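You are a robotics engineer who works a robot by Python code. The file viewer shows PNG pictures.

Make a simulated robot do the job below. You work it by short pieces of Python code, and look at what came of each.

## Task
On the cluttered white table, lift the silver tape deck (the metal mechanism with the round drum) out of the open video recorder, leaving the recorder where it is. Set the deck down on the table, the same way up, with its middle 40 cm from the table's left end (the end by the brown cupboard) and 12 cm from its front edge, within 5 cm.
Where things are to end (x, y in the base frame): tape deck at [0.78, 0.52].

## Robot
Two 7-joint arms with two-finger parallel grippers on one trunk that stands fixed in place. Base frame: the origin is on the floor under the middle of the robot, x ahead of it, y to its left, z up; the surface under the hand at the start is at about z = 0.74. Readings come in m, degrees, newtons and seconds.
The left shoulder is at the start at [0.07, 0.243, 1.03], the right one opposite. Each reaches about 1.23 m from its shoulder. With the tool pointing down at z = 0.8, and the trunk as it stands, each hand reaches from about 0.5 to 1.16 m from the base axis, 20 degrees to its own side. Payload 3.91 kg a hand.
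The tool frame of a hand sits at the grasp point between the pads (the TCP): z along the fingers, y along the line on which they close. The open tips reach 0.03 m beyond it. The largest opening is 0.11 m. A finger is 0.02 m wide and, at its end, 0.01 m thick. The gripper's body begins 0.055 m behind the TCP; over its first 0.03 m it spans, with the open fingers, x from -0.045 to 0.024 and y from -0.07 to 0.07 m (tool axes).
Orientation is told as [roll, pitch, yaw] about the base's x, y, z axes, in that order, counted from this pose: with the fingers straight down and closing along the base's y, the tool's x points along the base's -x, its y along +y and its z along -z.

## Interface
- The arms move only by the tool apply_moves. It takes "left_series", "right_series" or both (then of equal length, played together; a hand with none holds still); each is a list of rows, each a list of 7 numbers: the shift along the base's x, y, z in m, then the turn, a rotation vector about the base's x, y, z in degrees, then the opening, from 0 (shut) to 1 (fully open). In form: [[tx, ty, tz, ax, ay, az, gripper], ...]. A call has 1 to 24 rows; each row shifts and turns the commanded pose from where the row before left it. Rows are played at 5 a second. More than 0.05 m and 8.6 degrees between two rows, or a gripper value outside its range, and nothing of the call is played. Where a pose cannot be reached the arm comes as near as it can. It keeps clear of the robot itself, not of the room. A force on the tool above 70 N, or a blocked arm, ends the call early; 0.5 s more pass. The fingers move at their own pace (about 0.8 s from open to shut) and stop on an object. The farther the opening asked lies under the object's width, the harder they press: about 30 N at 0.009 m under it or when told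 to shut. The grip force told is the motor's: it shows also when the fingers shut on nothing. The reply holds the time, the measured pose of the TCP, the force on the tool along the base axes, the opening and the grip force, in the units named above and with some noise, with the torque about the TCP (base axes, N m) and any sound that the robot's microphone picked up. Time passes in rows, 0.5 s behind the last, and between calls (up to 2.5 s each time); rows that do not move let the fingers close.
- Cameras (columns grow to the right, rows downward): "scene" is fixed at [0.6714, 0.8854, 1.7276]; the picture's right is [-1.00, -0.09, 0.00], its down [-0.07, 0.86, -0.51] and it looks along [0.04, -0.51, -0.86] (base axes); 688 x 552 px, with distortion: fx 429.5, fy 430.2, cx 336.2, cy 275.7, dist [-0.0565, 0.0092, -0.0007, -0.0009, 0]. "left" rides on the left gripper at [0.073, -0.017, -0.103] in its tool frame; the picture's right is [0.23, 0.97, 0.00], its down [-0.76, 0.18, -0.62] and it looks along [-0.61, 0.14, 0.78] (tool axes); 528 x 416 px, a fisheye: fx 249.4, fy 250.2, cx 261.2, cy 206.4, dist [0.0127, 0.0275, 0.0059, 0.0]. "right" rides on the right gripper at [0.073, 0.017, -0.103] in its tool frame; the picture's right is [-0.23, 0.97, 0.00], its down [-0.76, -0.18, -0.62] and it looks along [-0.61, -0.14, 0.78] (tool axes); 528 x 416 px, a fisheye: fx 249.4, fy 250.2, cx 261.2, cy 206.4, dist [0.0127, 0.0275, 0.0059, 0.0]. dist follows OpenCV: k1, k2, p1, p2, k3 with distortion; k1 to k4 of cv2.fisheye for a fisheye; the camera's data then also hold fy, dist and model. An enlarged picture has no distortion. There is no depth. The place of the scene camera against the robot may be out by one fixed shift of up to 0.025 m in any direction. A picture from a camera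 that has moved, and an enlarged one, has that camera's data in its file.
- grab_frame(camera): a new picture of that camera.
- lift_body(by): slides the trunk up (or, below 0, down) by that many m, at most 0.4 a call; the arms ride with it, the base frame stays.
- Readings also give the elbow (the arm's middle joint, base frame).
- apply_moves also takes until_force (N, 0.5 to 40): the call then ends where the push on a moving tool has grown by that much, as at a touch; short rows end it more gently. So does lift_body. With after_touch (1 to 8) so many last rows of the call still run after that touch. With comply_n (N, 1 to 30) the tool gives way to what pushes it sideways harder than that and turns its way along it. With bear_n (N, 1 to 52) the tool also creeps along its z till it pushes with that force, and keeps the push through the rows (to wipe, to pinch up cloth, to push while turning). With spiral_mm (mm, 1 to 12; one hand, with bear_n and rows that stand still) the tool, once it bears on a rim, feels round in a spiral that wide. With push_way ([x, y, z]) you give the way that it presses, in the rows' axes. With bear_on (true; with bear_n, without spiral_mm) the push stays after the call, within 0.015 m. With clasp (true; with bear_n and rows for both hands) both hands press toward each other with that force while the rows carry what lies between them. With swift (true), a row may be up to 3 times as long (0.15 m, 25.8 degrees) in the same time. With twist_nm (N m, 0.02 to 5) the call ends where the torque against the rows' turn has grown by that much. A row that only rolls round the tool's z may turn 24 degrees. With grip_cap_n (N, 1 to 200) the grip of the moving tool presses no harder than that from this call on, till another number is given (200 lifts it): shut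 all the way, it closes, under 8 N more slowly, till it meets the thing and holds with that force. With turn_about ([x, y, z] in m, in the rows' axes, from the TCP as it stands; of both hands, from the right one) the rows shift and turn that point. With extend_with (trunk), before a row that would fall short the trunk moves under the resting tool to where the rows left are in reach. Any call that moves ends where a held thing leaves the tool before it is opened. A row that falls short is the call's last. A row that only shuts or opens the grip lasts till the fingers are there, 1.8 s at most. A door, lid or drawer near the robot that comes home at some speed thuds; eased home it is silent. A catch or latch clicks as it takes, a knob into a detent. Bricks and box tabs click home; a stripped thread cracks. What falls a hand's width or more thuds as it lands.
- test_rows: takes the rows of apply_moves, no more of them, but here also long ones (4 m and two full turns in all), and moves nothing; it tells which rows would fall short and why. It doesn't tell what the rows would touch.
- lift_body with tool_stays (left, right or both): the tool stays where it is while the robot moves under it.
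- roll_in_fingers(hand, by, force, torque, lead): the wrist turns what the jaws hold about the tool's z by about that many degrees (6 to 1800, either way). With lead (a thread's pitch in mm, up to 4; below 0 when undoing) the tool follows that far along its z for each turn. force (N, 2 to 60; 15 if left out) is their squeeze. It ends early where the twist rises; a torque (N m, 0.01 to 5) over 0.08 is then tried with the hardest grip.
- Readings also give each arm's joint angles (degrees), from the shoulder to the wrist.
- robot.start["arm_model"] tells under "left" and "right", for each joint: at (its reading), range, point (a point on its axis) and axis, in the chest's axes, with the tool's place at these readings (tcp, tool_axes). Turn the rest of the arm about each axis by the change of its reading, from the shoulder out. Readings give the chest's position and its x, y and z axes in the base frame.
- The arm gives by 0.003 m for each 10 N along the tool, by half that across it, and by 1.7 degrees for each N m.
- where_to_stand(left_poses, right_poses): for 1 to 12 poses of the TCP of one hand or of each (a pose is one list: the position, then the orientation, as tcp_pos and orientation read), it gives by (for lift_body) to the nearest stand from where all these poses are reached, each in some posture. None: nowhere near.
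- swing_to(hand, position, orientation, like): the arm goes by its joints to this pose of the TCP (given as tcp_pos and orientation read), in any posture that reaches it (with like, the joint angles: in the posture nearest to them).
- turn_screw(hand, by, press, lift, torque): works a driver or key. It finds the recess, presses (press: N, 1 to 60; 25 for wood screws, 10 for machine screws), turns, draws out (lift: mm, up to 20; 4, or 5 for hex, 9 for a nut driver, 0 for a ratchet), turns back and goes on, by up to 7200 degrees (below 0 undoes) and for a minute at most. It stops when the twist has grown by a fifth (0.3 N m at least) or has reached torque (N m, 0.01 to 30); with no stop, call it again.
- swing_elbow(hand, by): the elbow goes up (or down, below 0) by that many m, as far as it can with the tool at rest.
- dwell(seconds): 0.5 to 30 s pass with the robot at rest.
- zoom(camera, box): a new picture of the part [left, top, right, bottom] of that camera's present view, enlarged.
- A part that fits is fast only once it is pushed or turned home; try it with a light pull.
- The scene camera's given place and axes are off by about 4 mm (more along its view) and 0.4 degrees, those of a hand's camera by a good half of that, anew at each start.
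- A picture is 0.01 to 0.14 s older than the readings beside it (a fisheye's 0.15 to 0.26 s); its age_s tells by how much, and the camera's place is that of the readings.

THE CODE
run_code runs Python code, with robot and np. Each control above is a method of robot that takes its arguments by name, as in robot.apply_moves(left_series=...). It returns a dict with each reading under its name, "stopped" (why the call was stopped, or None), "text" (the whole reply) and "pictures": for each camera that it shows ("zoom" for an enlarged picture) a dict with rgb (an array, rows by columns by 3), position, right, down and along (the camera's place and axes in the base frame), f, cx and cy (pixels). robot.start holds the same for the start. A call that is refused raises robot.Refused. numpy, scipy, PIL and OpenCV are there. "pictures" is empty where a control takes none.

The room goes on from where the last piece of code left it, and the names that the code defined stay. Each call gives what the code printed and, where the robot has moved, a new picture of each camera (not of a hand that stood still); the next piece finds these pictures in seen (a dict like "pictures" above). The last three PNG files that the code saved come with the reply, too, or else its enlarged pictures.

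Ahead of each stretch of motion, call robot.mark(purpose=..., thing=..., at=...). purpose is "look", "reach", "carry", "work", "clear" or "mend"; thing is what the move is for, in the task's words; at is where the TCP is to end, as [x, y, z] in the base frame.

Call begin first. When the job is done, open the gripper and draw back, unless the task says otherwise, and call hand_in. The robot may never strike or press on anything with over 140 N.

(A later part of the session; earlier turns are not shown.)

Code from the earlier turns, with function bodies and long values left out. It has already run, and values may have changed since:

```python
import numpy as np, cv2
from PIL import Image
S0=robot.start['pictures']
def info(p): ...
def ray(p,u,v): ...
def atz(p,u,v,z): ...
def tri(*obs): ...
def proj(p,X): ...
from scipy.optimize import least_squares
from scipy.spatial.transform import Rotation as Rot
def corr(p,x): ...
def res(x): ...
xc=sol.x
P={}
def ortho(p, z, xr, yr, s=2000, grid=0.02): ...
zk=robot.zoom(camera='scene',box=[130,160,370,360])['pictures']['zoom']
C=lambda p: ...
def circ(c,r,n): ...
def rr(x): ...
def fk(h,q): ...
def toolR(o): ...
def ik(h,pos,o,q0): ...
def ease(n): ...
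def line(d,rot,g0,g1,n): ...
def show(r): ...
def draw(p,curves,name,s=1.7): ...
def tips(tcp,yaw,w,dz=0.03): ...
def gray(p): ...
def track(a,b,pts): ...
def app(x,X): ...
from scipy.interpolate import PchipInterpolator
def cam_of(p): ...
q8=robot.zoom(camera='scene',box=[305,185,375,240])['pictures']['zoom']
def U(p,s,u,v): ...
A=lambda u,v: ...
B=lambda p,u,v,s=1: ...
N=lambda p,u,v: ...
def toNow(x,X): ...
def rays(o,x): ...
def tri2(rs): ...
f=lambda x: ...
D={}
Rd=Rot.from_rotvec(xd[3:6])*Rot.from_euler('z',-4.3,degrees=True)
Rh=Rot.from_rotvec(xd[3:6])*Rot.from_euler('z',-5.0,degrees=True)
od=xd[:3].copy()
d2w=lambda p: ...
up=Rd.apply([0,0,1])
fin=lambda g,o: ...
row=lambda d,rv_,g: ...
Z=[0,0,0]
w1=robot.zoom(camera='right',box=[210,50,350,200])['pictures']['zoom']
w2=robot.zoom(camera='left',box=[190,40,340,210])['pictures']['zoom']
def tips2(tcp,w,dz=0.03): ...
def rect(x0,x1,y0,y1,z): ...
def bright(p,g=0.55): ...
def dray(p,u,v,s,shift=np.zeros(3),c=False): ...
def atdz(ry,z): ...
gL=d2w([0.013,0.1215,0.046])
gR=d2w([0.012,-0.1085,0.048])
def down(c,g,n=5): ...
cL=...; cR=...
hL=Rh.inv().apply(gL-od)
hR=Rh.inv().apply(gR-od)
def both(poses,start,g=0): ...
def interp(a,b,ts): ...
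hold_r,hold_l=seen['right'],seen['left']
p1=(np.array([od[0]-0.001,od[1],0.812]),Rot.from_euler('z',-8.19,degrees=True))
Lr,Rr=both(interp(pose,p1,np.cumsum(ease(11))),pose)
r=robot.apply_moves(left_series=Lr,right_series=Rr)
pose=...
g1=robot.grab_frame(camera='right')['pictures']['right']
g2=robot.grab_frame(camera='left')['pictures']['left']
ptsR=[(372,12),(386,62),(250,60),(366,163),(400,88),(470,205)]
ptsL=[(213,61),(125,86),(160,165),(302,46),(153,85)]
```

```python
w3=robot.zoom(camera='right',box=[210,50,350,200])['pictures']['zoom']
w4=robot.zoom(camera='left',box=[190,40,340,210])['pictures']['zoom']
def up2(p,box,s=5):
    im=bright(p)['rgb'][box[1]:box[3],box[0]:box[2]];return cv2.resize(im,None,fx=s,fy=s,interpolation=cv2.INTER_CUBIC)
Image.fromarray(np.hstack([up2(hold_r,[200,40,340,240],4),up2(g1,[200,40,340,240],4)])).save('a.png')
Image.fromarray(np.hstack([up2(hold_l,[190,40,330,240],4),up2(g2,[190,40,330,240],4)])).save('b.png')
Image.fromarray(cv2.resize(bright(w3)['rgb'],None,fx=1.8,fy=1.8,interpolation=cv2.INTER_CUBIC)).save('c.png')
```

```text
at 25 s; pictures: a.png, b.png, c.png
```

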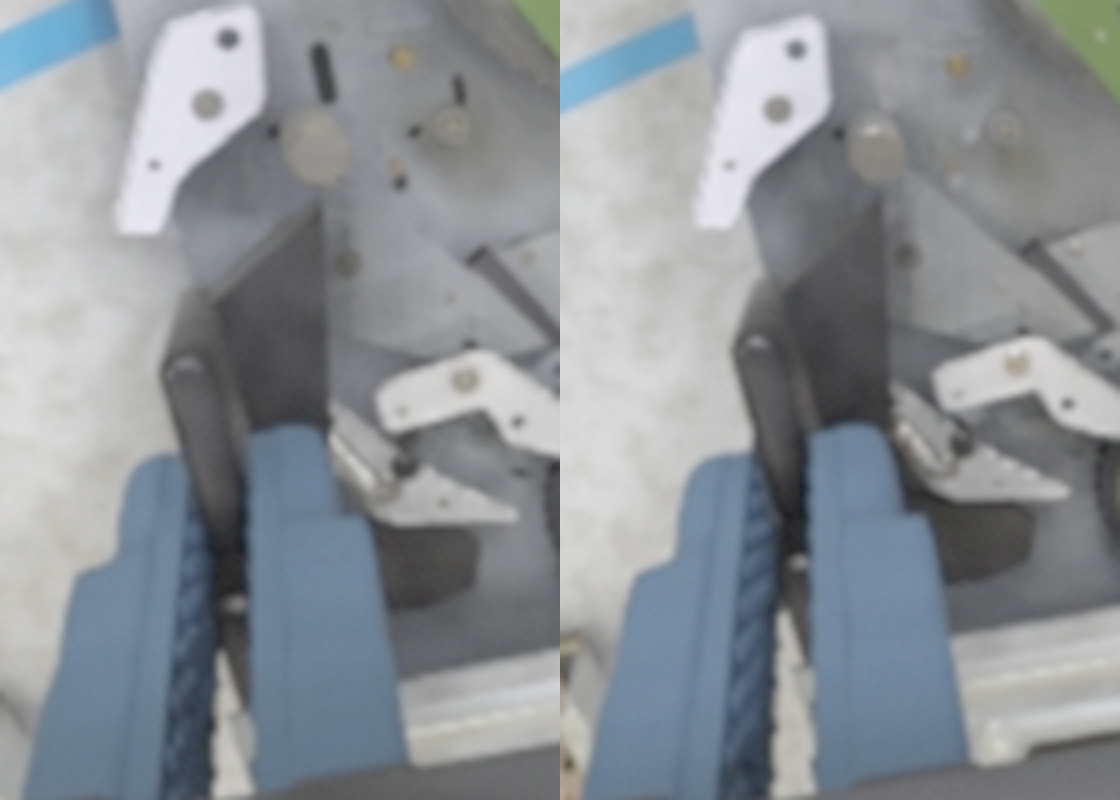

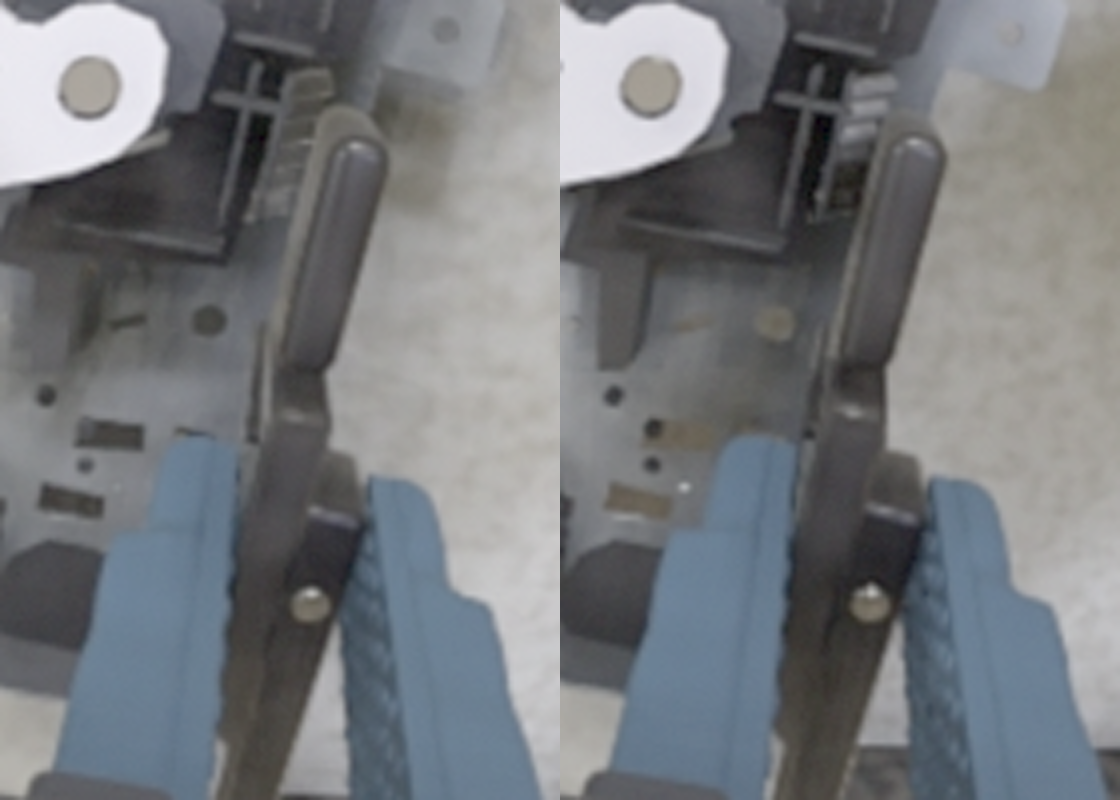

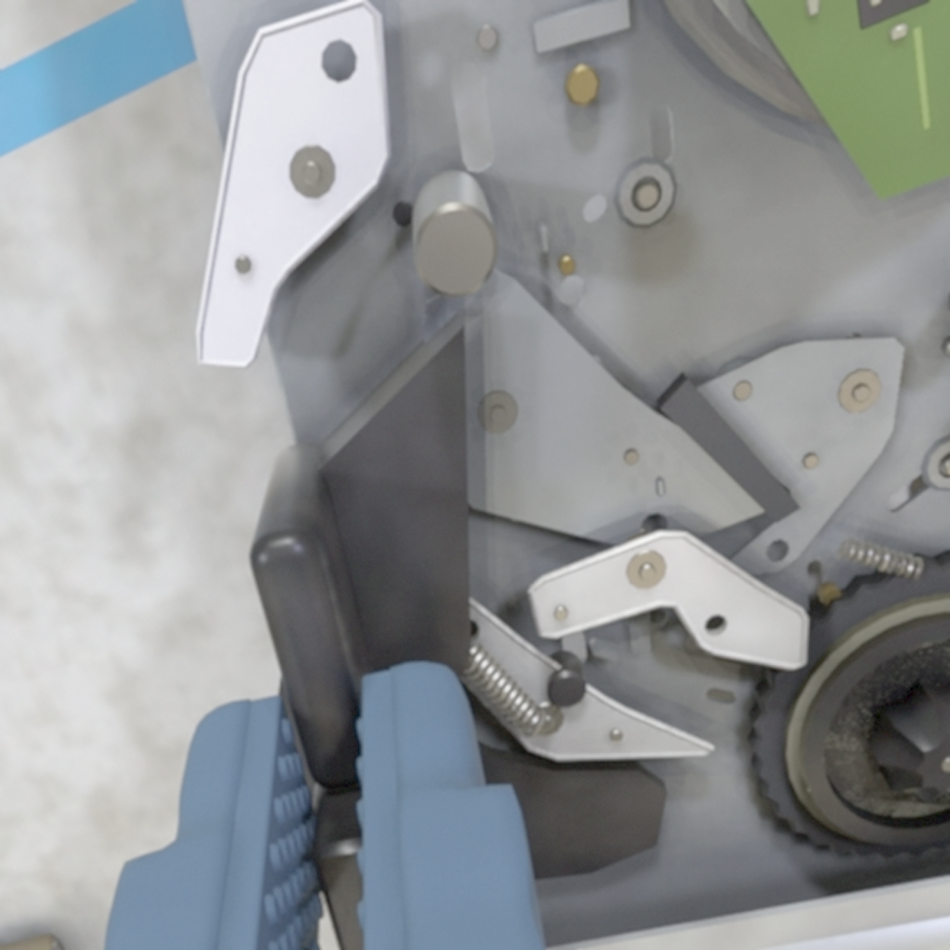

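```python
ptsR2=[(361,17),(376,62),(252,61),(310,133),(394,87),(362,158),(470,198)];ptsL2=[(213,61),(129,85),(161,164),(267,191),(155,84)]
g3=robot.grab_frame(camera='right')['pictures']['right']
print(np.round(track(g1,g3,ptsR2)-np.array(ptsR2),2).T)
r=robot.dwell(seconds=1);show(r)
g3=robot.grab_frame(camera='right')['pictures']['right'];g4=robot.grab_frame(camera='left')['pictures']['left']
print(np.round(track(g1,g3,ptsR2)-np.array(ptsR2),2).T);print(np.round(track(g2,g4,ptsL2)-np.array(ptsL2),2).T)
```

```text
[[ 0.01 -0.08  0.02  0.08  0.09  0.04 -1.58]
 [-0.04  0.01  0.04 -0.03  0.07  0.01  0.3 ]]
clock: 26.1
left_tcp_pos: [0.7982, 0.3436, 0.8571]
left_orientation: [1.0, 0.1, -8.2]
left_contact_force: [0.0, -2.8, -10.3]
left_mean force: [-0.6, -2.76, -10.61]
left_ft_torque: [0.77, -0.31, -0.02]
left_gripper_width: 0.0183
left_gripper_force: 30.1
left_joint angles: [72.8, 52.5, -63.5, 100.5, 80.5, -104.5, 36.1]
left_elbow: [0.4174, 0.6509, 0.9355]
right_tcp_pos: [0.7674, 0.1134, 0.8578]
right_orientation: [1.0, 0.1, -8.5]
right_contact_force: [0.0, 2.9, 0.8]
right_mean force: [0.27, 3.15, 0.41]
right_ft_torque: [0.52, 0.01, 0.02]
right_gripper_width: 0.0076
right_gripper_force: 30.2
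right_joint angles: [85.6, 16.8, -81.3, 93.1, 85.8, -96.3, 84.1]
right_elbow: [0.598, -0.3635, 0.9949]
trunk travel left (down, up): [-0.475, 0.465]
chest position: [0.0121, 0.0031, 1.0273]
chest axes: [[0.9999, 0.0, -0.0115], [0.0, 1.0, -0.0032], [0.0115, 0.0032, 0.9999]]
[[-0.18 -0.08 -0.14 -0.15 -0.18  0.54  1.84]
 [ 0.01 -0.16 -0.01 -0.02 -0.25  2.   -0.52]]
[[-0.05 -0.03 -0.14  0.01 -0.08]
 [ 0.03  0.1   0.32 -0.03  0.  ]]
at 26 s; pictures: scene
```

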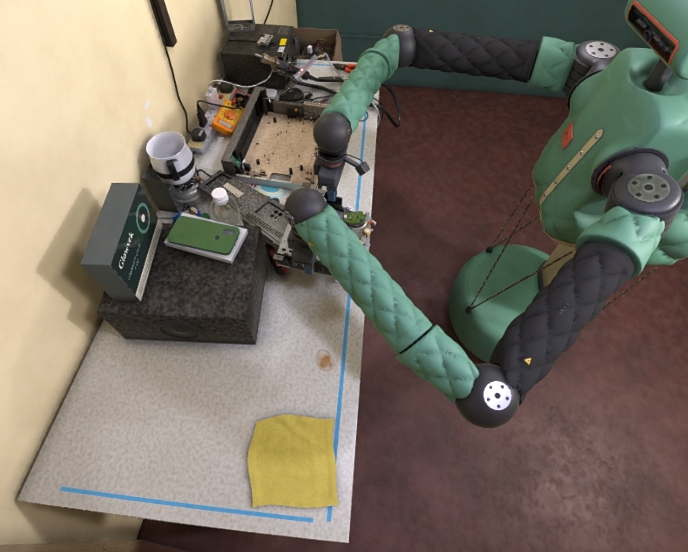

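```python
Pl=lambda u,v:(190+(u-560+.5)/4-.5,40+(v+.5)/4-.5)
obs=[(g1,361,17,D['boardscrew']),(w3,455/1.8,248/1.8,np.array([-0.0359,-0.0855,0.0257])),(w3,715/1.8,623/1.8,np.array([0.0132,-0.0637,0.0099])),(w3,566/1.8,688/1.8,np.array([0.0184,-0.0821,0.0076])),
     (g2,*Pl(651,87),D['lpivot']),(g2,*Pl(1008,33),D['tabL']),(g2,*Pl(871,603),D['button']),(g2,155,84,D['lscrew'])]
def f(x):
    Rm=Rot.from_rotvec(x[3:]);out=[]
    for p,u,v_,X in obs:
        o,d=ray(p,u,v_);out.append((np.eye(3)-np.outer(d,d))@(Rm.apply(X)+x[:3]-o)*1000)
    return np.concatenate(out)
s=least_squares(f,np.r_[pose[0],0,0,-0.13],loss='soft_l1');print(s.x[:3],Rot.from_rotvec(s.x[3:]).as_euler('xyz',degrees=True),np.round(np.linalg.norm(f(s.x).reshape(-1,3),axis=1),1),pose[0])
dk=(s.x[:3].copy(),Rot.from_rotvec(s.x[3:])*Rot.from_euler('z',-0.7,degrees=True))
cs=np.array([[.102,.12,-.008],[.102,-.12,-.008],[-.1,-.12,-.008],[-.1,.12,-.008]]);print(dk[1].apply(cs)+dk[0])
```

```text
[0.7706 0.2252 0.8044] [ 2.5901 -1.1896 -7.7245] [0.7 1.9 1.  1.2 0.7 1.3 1.5 0.9] [0.7686 0.2223 0.812 ]
[[0.8892 0.3292 0.804 ]
 [0.8543 0.092  0.7931]
 [0.6545 0.1216 0.789 ]
 [0.6894 0.3588 0.7999]]
at 26 s; pictures: none, as the robot has not moved
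```

```python
# hands' commanded poses in the deck's frame
hL=dk[1].inv().apply(pose[0]+pose[1].apply(hL)-dk[0]);hR=dk[1].inv().apply(pose[0]+pose[1].apply(hR)-dk[0])
pose=dk
W=np.array([dk[0],[0.770,0.255,0.812],[0.771,0.33,0.812],[0.773,0.41,0.806],[0.775,0.475,0.788],[0.777,0.517,0.766]])
sw=np.r_[0,np.cumsum(np.linalg.norm(np.diff(W,axis=0),axis=1))];sp=PchipInterpolator(sw,W)
n=18;w=np.minimum(1,np.minimum(np.arange(n)+1,n-np.arange(n))/5.0);ts=np.minimum(np.cumsum(w/w.sum()),1)
rv_=dk[1].inv().as_rotvec();tr=np.minimum(1,ts/0.7)
poses=[(sp(t*sw[-1]),Rot.from_rotvec(rv_*a)*dk[1]) for t,a in zip(ts,tr)]
Lr,Rr=both(poses,pose)
t=robot.test_rows(left_series=Lr+[row([0,0,-.02],Z,0)],right_series=Rr+[row([0,0,-.02],Z,0)])['text'];print(t,poses[-1][0]+hR)
if 'every row' in t:
    robot.mark(purpose='carry',thing='tape deck',at=np.round(poses[-1][0]+hR-[0,0,0.015],3).tolist())
    r=robot.apply_moves(left_series=Lr,right_series=Rr);show(r)
    if r['stopped'] is None: pose=poses[-1]
    g3=robot.grab_frame(camera='right')['pictures']['right'];g4=robot.grab_frame(camera='left')['pictures']['left']
    print(np.round(track(g1,g3,ptsR2)-np.array(ptsR2),2).T);print(np.round(track(g2,g4,ptsL2)-np.array(ptsL2),2).T)
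```

```text
every row is in reach [0.7903 0.4082 0.8263]
clock: 30.6
left_tcp_pos: [0.7888, 0.6385, 0.8152]
left_orientation: [-2.5, 1.2, 0.2]
left_contact_force: [-1.1, 2.0, -12.1]
left_ft_torque: [0.95, -0.28, -0.23]
left_gripper_width: 0.0193
left_gripper_force: 30.2
left_joint angles: [66.9, 67.6, -59.7, 85.4, 82.7, -97.9, 15.4]
left_elbow: [0.2939, 0.7267, 0.954]
right_tcp_pos: [0.7926, 0.4061, 0.8268]
right_orientation: [-1.9, 1.4, -0.1]
right_contact_force: [0.5, -2.5, 1.1]
right_ft_torque: [0.49, 0.11, 0.04]
right_gripper_width: 0.0077
right_gripper_force: 29.7
right_joint angles: [86.5, -17.1, -84.2, 52.5, 83.4, -95.0, 69.4]
right_elbow: [0.5763, -0.0488, 1.0019]
left joints allow a turn about the tool's z of: [180.0, -160.0]
right joints allow a turn about the tool's z of: [100.0, -240.0]
trunk travel left (down, up): [-0.475, 0.465]
chest position: [0.0105, 0.0067, 1.0294]
chest axes: [[0.9999, 0.0, -0.0109], [-0.0001, 1.0, -0.0075], [0.0109, 0.0075, 0.9999]]
[[-0.43 -0.09  0.41  0.29  0.74  0.63 -4.55]
 [-0.12 -0.23  0.23  0.38  0.62  0.29  2.42]]
[[ 0.73  2.25  1.45  0.07  1.58]
 [-0.22 -0.62 -0.86 -0.46 -0.62]]
at 31 s; pictures: scene, right, left
```

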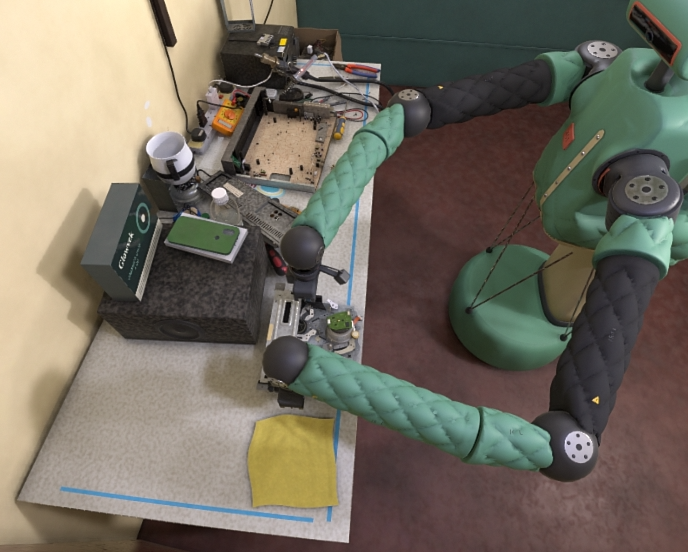

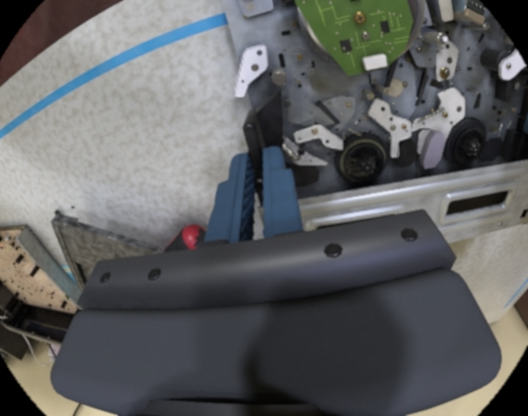

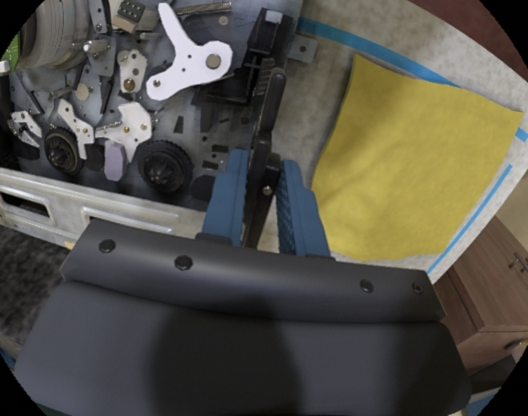

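```python
rows=[row([0,0,-d_],Z,0) for d_ in (.004,.004,.003,.002,.002,.002,.002,.002)]
r=robot.apply_moves(left_series=rows,right_series=rows,until_force=8);show(r)
```

```text
clock: 32.6
left_tcp_pos: [0.7888, 0.64, 0.7938]
left_orientation: [-2.7, 1.4, 0.3]
left_contact_force: [1.2, 5.9, -7.8]
left_ft_torque: [0.86, 0.26, -0.14]
left_gripper_width: 0.0193
left_gripper_force: 29.6
left_joint angles: [66.0, 67.6, -61.0, 84.9, 82.8, -95.9, 15.1]
left_elbow: [0.2946, 0.7309, 0.9498]
right_tcp_pos: [0.7916, 0.4085, 0.806]
right_orientation: [-2.1, 1.4, -0.1]
right_contact_force: [0.6, -4.0, 6.0]
right_ft_torque: [0.34, 0.15, 0.02]
right_gripper_width: 0.0077
right_gripper_force: 30.1
right_joint angles: [85.1, -17.4, -84.8, 52.0, 82.3, -94.2, 69.1]
right_elbow: [0.5745, -0.045, 0.9916]
left joints allow a turn about the tool's z of: [180.0, -160.0]
right joints allow a turn about the tool's z of: [100.0, -230.0]
trunk travel left (down, up): [-0.475, 0.465]
chest position: [0.0106, 0.0083, 1.0309]
chest axes: [[0.9999, 0.0, -0.0101], [-0.0001, 1.0, -0.0073], [0.0101, 0.0073, 0.9999]]
at 33 s; pictures: scene, right, left
```

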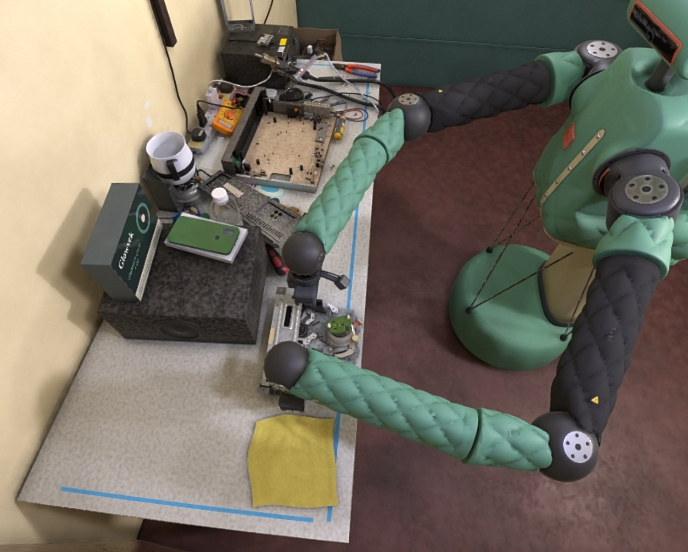

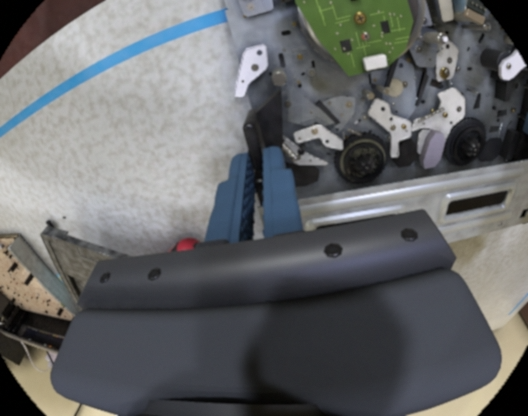

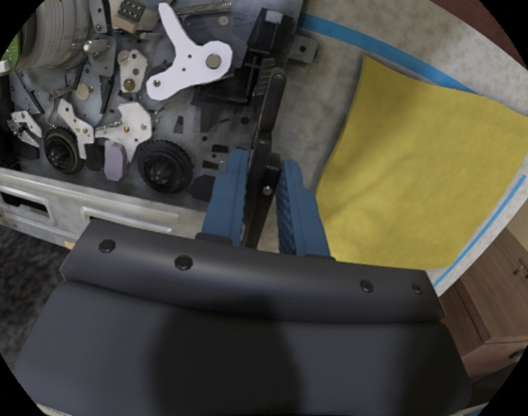

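```python
robot.mark(purpose='clear',thing='tape deck',at=[0.72,0.29,0.94])
zs=[.008,.018,.026,.028,.022,.016,.010,.005,.002]
ls=np.array([0,0,0,.05,.17,.26,.26,.18,.08])
Lr=[row(Z,Z,0.4)]+[row([-0.08*a,0.09*a,z_],Z,0.4) for a,z_ in zip(ls,zs)]
Rr=[row(Z,Z,0.4)]+[row([-0.07*a,-0.12*a,z_],Z,0.4) for a,z_ in zip(ls,zs)]
t=robot.test_rows(left_series=Lr,right_series=Rr)['text'];print(t)
if 'every row' in t:
    r=robot.apply_moves(left_series=Lr,right_series=Rr);show(r)
e1=robot.zoom(camera='scene',box=[235,275,385,425])['pictures']['zoom']
e2=robot.zoom(camera='scene',box=[130,160,370,360])['pictures']['zoom']
e3=robot.zoom(camera='scene',box=[210,70,360,200])['pictures']['zoom']
```

```text
every row is in reach
clock: 35.6
left_tcp_pos: [0.7089, 0.7321, 0.9277]
left_orientation: [-2.8, 1.4, 0.2]
left_contact_force: [-0.2, -0.1, 0.1]
left_ft_torque: [-0.01, 0.01, 0.0]
left_gripper_width: 0.044
left_gripper_force: 0.1
left_joint angles: [73.7, 77.3, -59.1, 86.8, 88.0, -105.3, 8.9]
left_elbow: [0.2212, 0.7652, 1.0053]
right_tcp_pos: [0.7201, 0.2866, 0.9356]
right_orientation: [-2.8, 1.4, 0.2]
right_contact_force: [-0.1, 0.8, 0.0]
right_ft_torque: [0.03, 0.01, -0.03]
right_gripper_width: 0.0439
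right_gripper_force: 0.1
right_joint angles: [93.2, -1.2, -82.1, 80.4, 92.3, -100.8, 81.8]
right_elbow: [0.6093, -0.1938, 1.0611]
left joints allow a turn about the tool's z of: [180.0, -160.0]
right joints allow a turn about the tool's z of: [90.0, -250.0]
trunk travel left (down, up): [-0.475, 0.465]
chest position: [0.0102, 0.006, 1.0258]
chest axes: [[1.0, -0.0001, -0.0094], [0.0, 1.0, -0.0063], [0.0094, 0.0063, 0.9999]]
at 36 s; pictures: scene, right, left, 097_zoom.png, 098_zoom.png, 099_zoom.png
```

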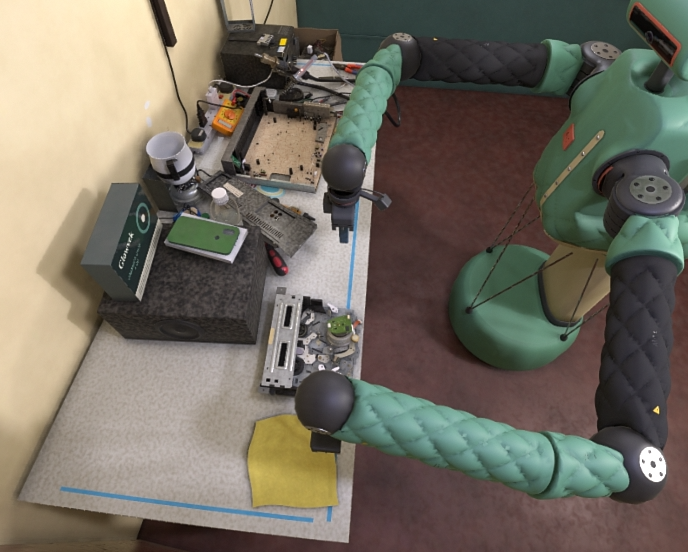

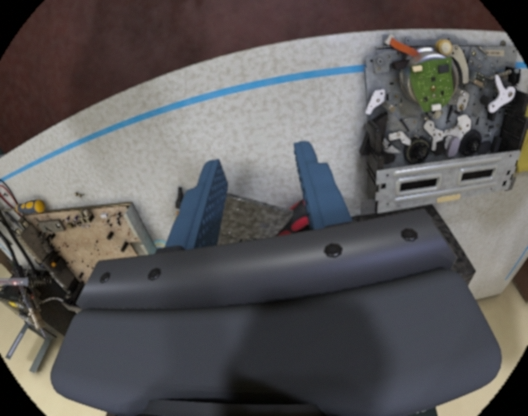

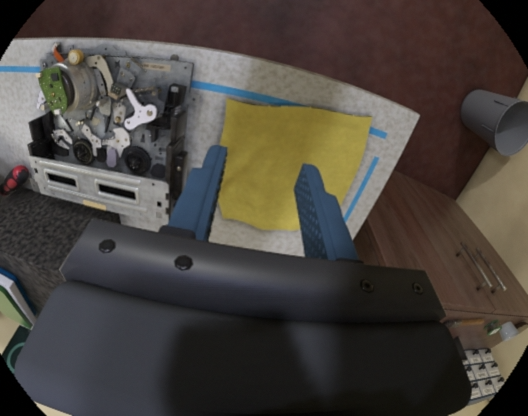

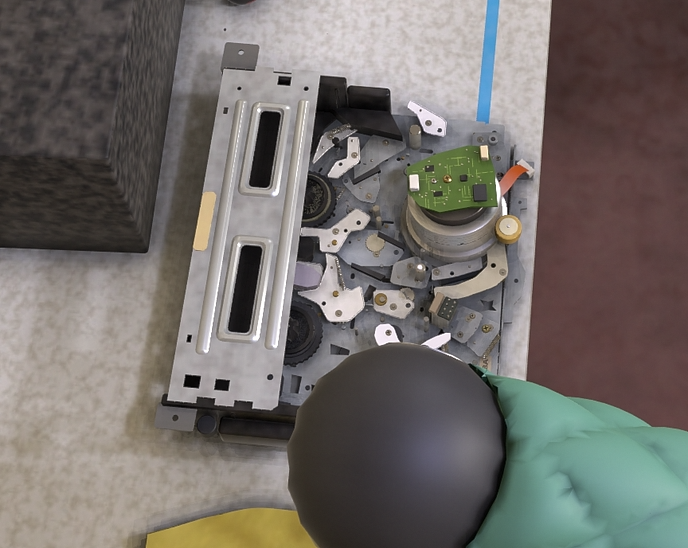

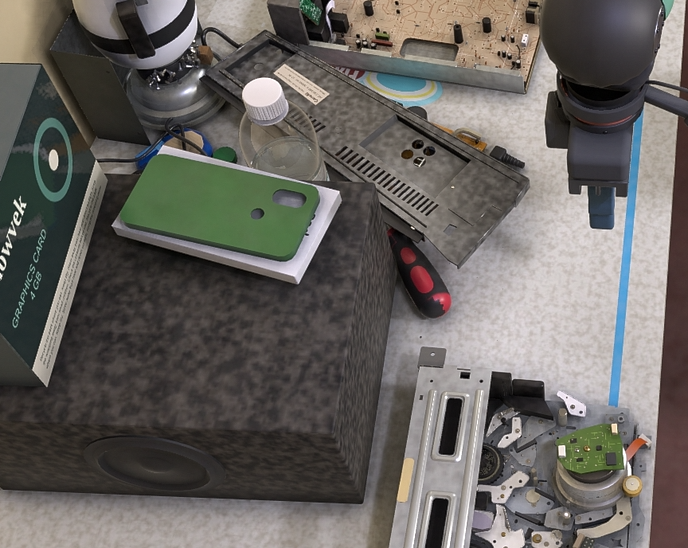

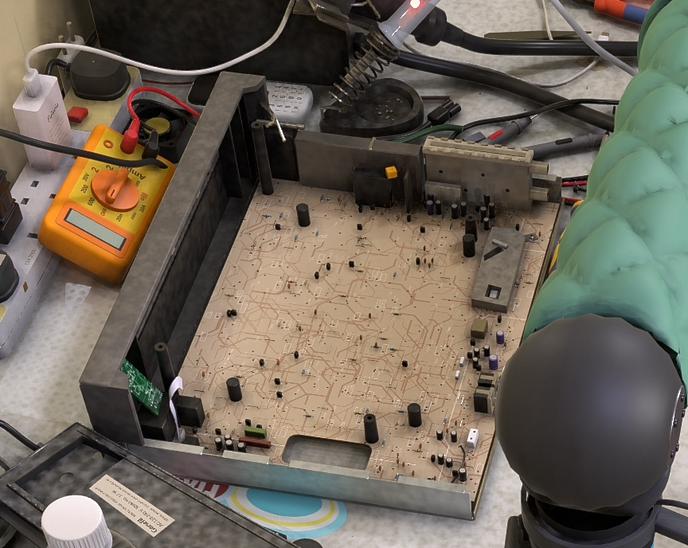

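```python
fl=seen['left'];fr=seen['right']
obs=[(C(e1),447,179,D['boardscrew']),(C(e1),506,227,D['roller']),(C(e1),175,418,D['rtabL']),(C(e1),241,52,D['rtabR']),(C(e1),270,377,D['bhL']),(C(e1),306,89,D['bhR']),(C(e1),388,332,D['lscrew']),
(fl,144,111,D['lpivot']),(fl,74,55,D['roller']),(fr,445,46,D['roller'])]
s=least_squares(f,np.r_[0.777,0.517,0.751,0,0,0],loss='soft_l1');print('deck',s.x[:3],np.degrees(s.x[3:]),np.round(np.linalg.norm(f(s.x).reshape(-1,3),axis=1),1))
print('from left end',P['tcornerL'][1]-s.x[1],'from front',s.x[0]-0.656)
for k,a,b,z_ in (('cover far',(250,33),(267,30),.77),('cover far2',(190,74),(207,71),.77),('cover near',(524,168),(528,180),.779),('cover near2',(458,262),(460,267),.783),('sd end',(462,305),(437,312),.755),('sd mid',(426,254),(408,255),.76)):
    A_,B_=atz(C(zk),*a,z_),atz(C(e2),*b,z_);print(k,A_,B_,round(np.linalg.norm(A_-B_),3))
g=robot.grab_frame(camera='scene')['pictures']['scene']
df=cv2.GaussianBlur(np.abs(cv2.GaussianBlur(g['rgb'],(3,3),0).astype(np.float32)-cv2.GaussianBlur(S0['scene']['rgb'],(3,3),0)).max(2),(3,3),0)
Image.fromarray(cv2.resize(np.clip(df*4,0,255).astype(np.uint8)[:,:420],None,fx=1.7,fy=1.7)).save('a.png')
Image.fromarray(np.hstack([zk['rgb'],e2['rgb']])).save('b.png')
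```

```text
deck [0.7773 0.5159 0.7482] [ 1.7198 -1.0028  1.5013] [0.8 1.3 0.6 0.7 0.9 0.8 0.8 3.6 2.  1.9]
from left end 0.4009039999720345 from front 0.12129349113728094
cover far [ 1.1404 -0.0082  0.77  ] [ 1.1226 -0.0146  0.77  ] 0.019
cover far2 [1.191 0.058 0.77 ] [1.1737 0.0519 0.77  ] 0.018
cover near [0.8111 0.1578 0.779 ] [0.8052 0.1727 0.779 ] 0.016
cover near2 [0.8607 0.2814 0.783 ] [0.858 0.287 0.783] 0.006
sd end [0.8545 0.3129 0.755 ] [0.8776 0.3232 0.755 ] 0.025
sd mid [0.8983 0.2602 0.76  ] [0.916  0.2632 0.76  ] 0.018
at 36 s; pictures: a.png, b.png
```

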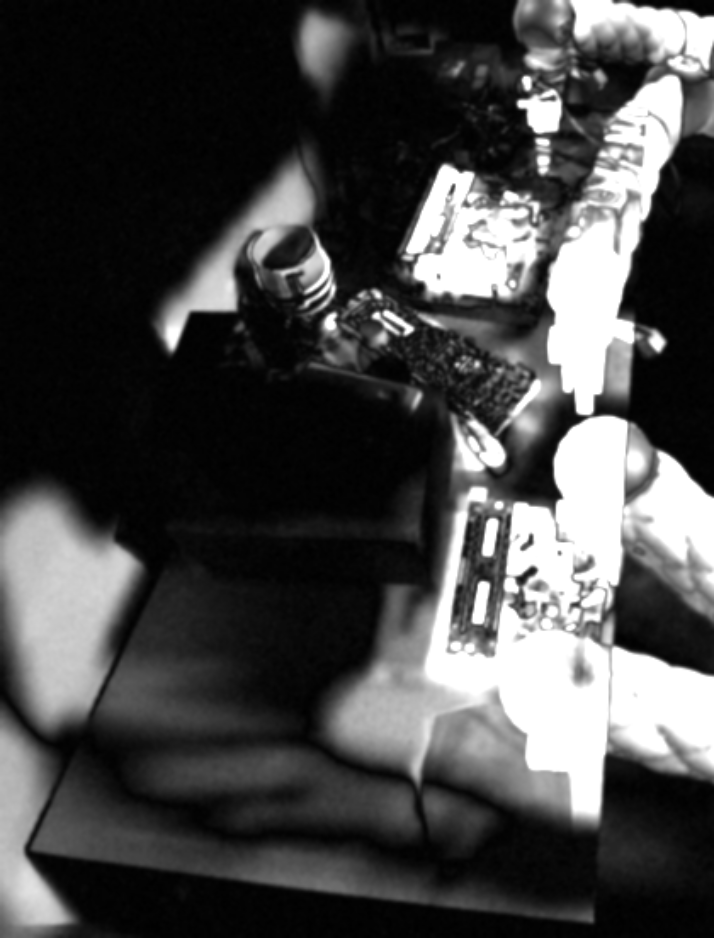

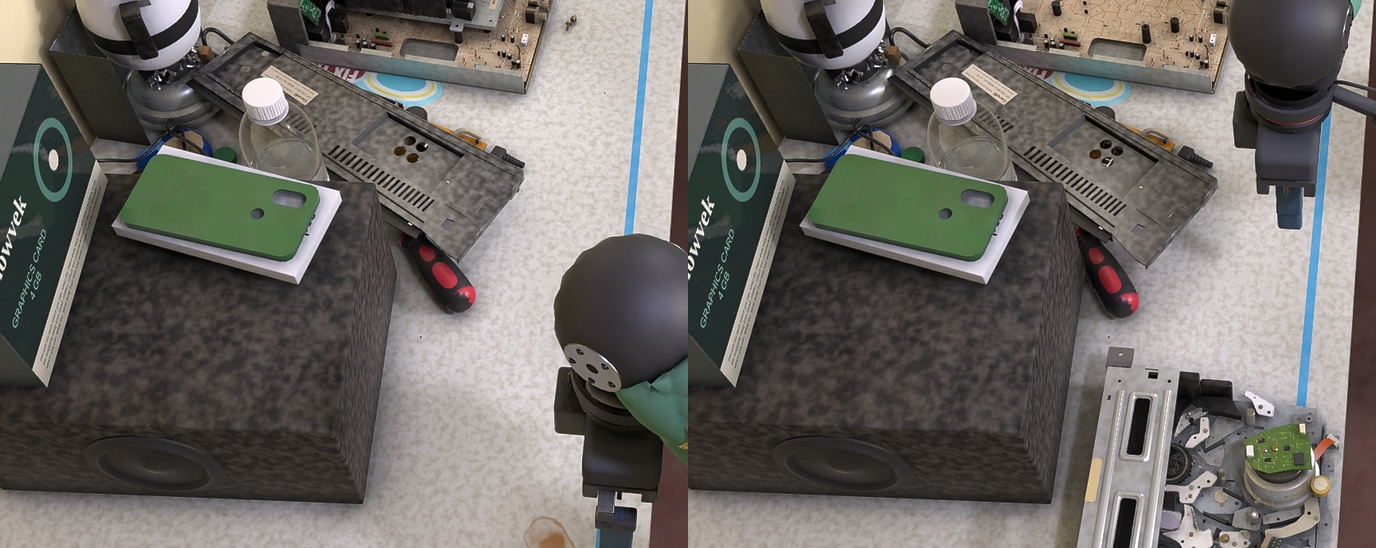

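Request:
hand_in()

```text
Handed in.
```

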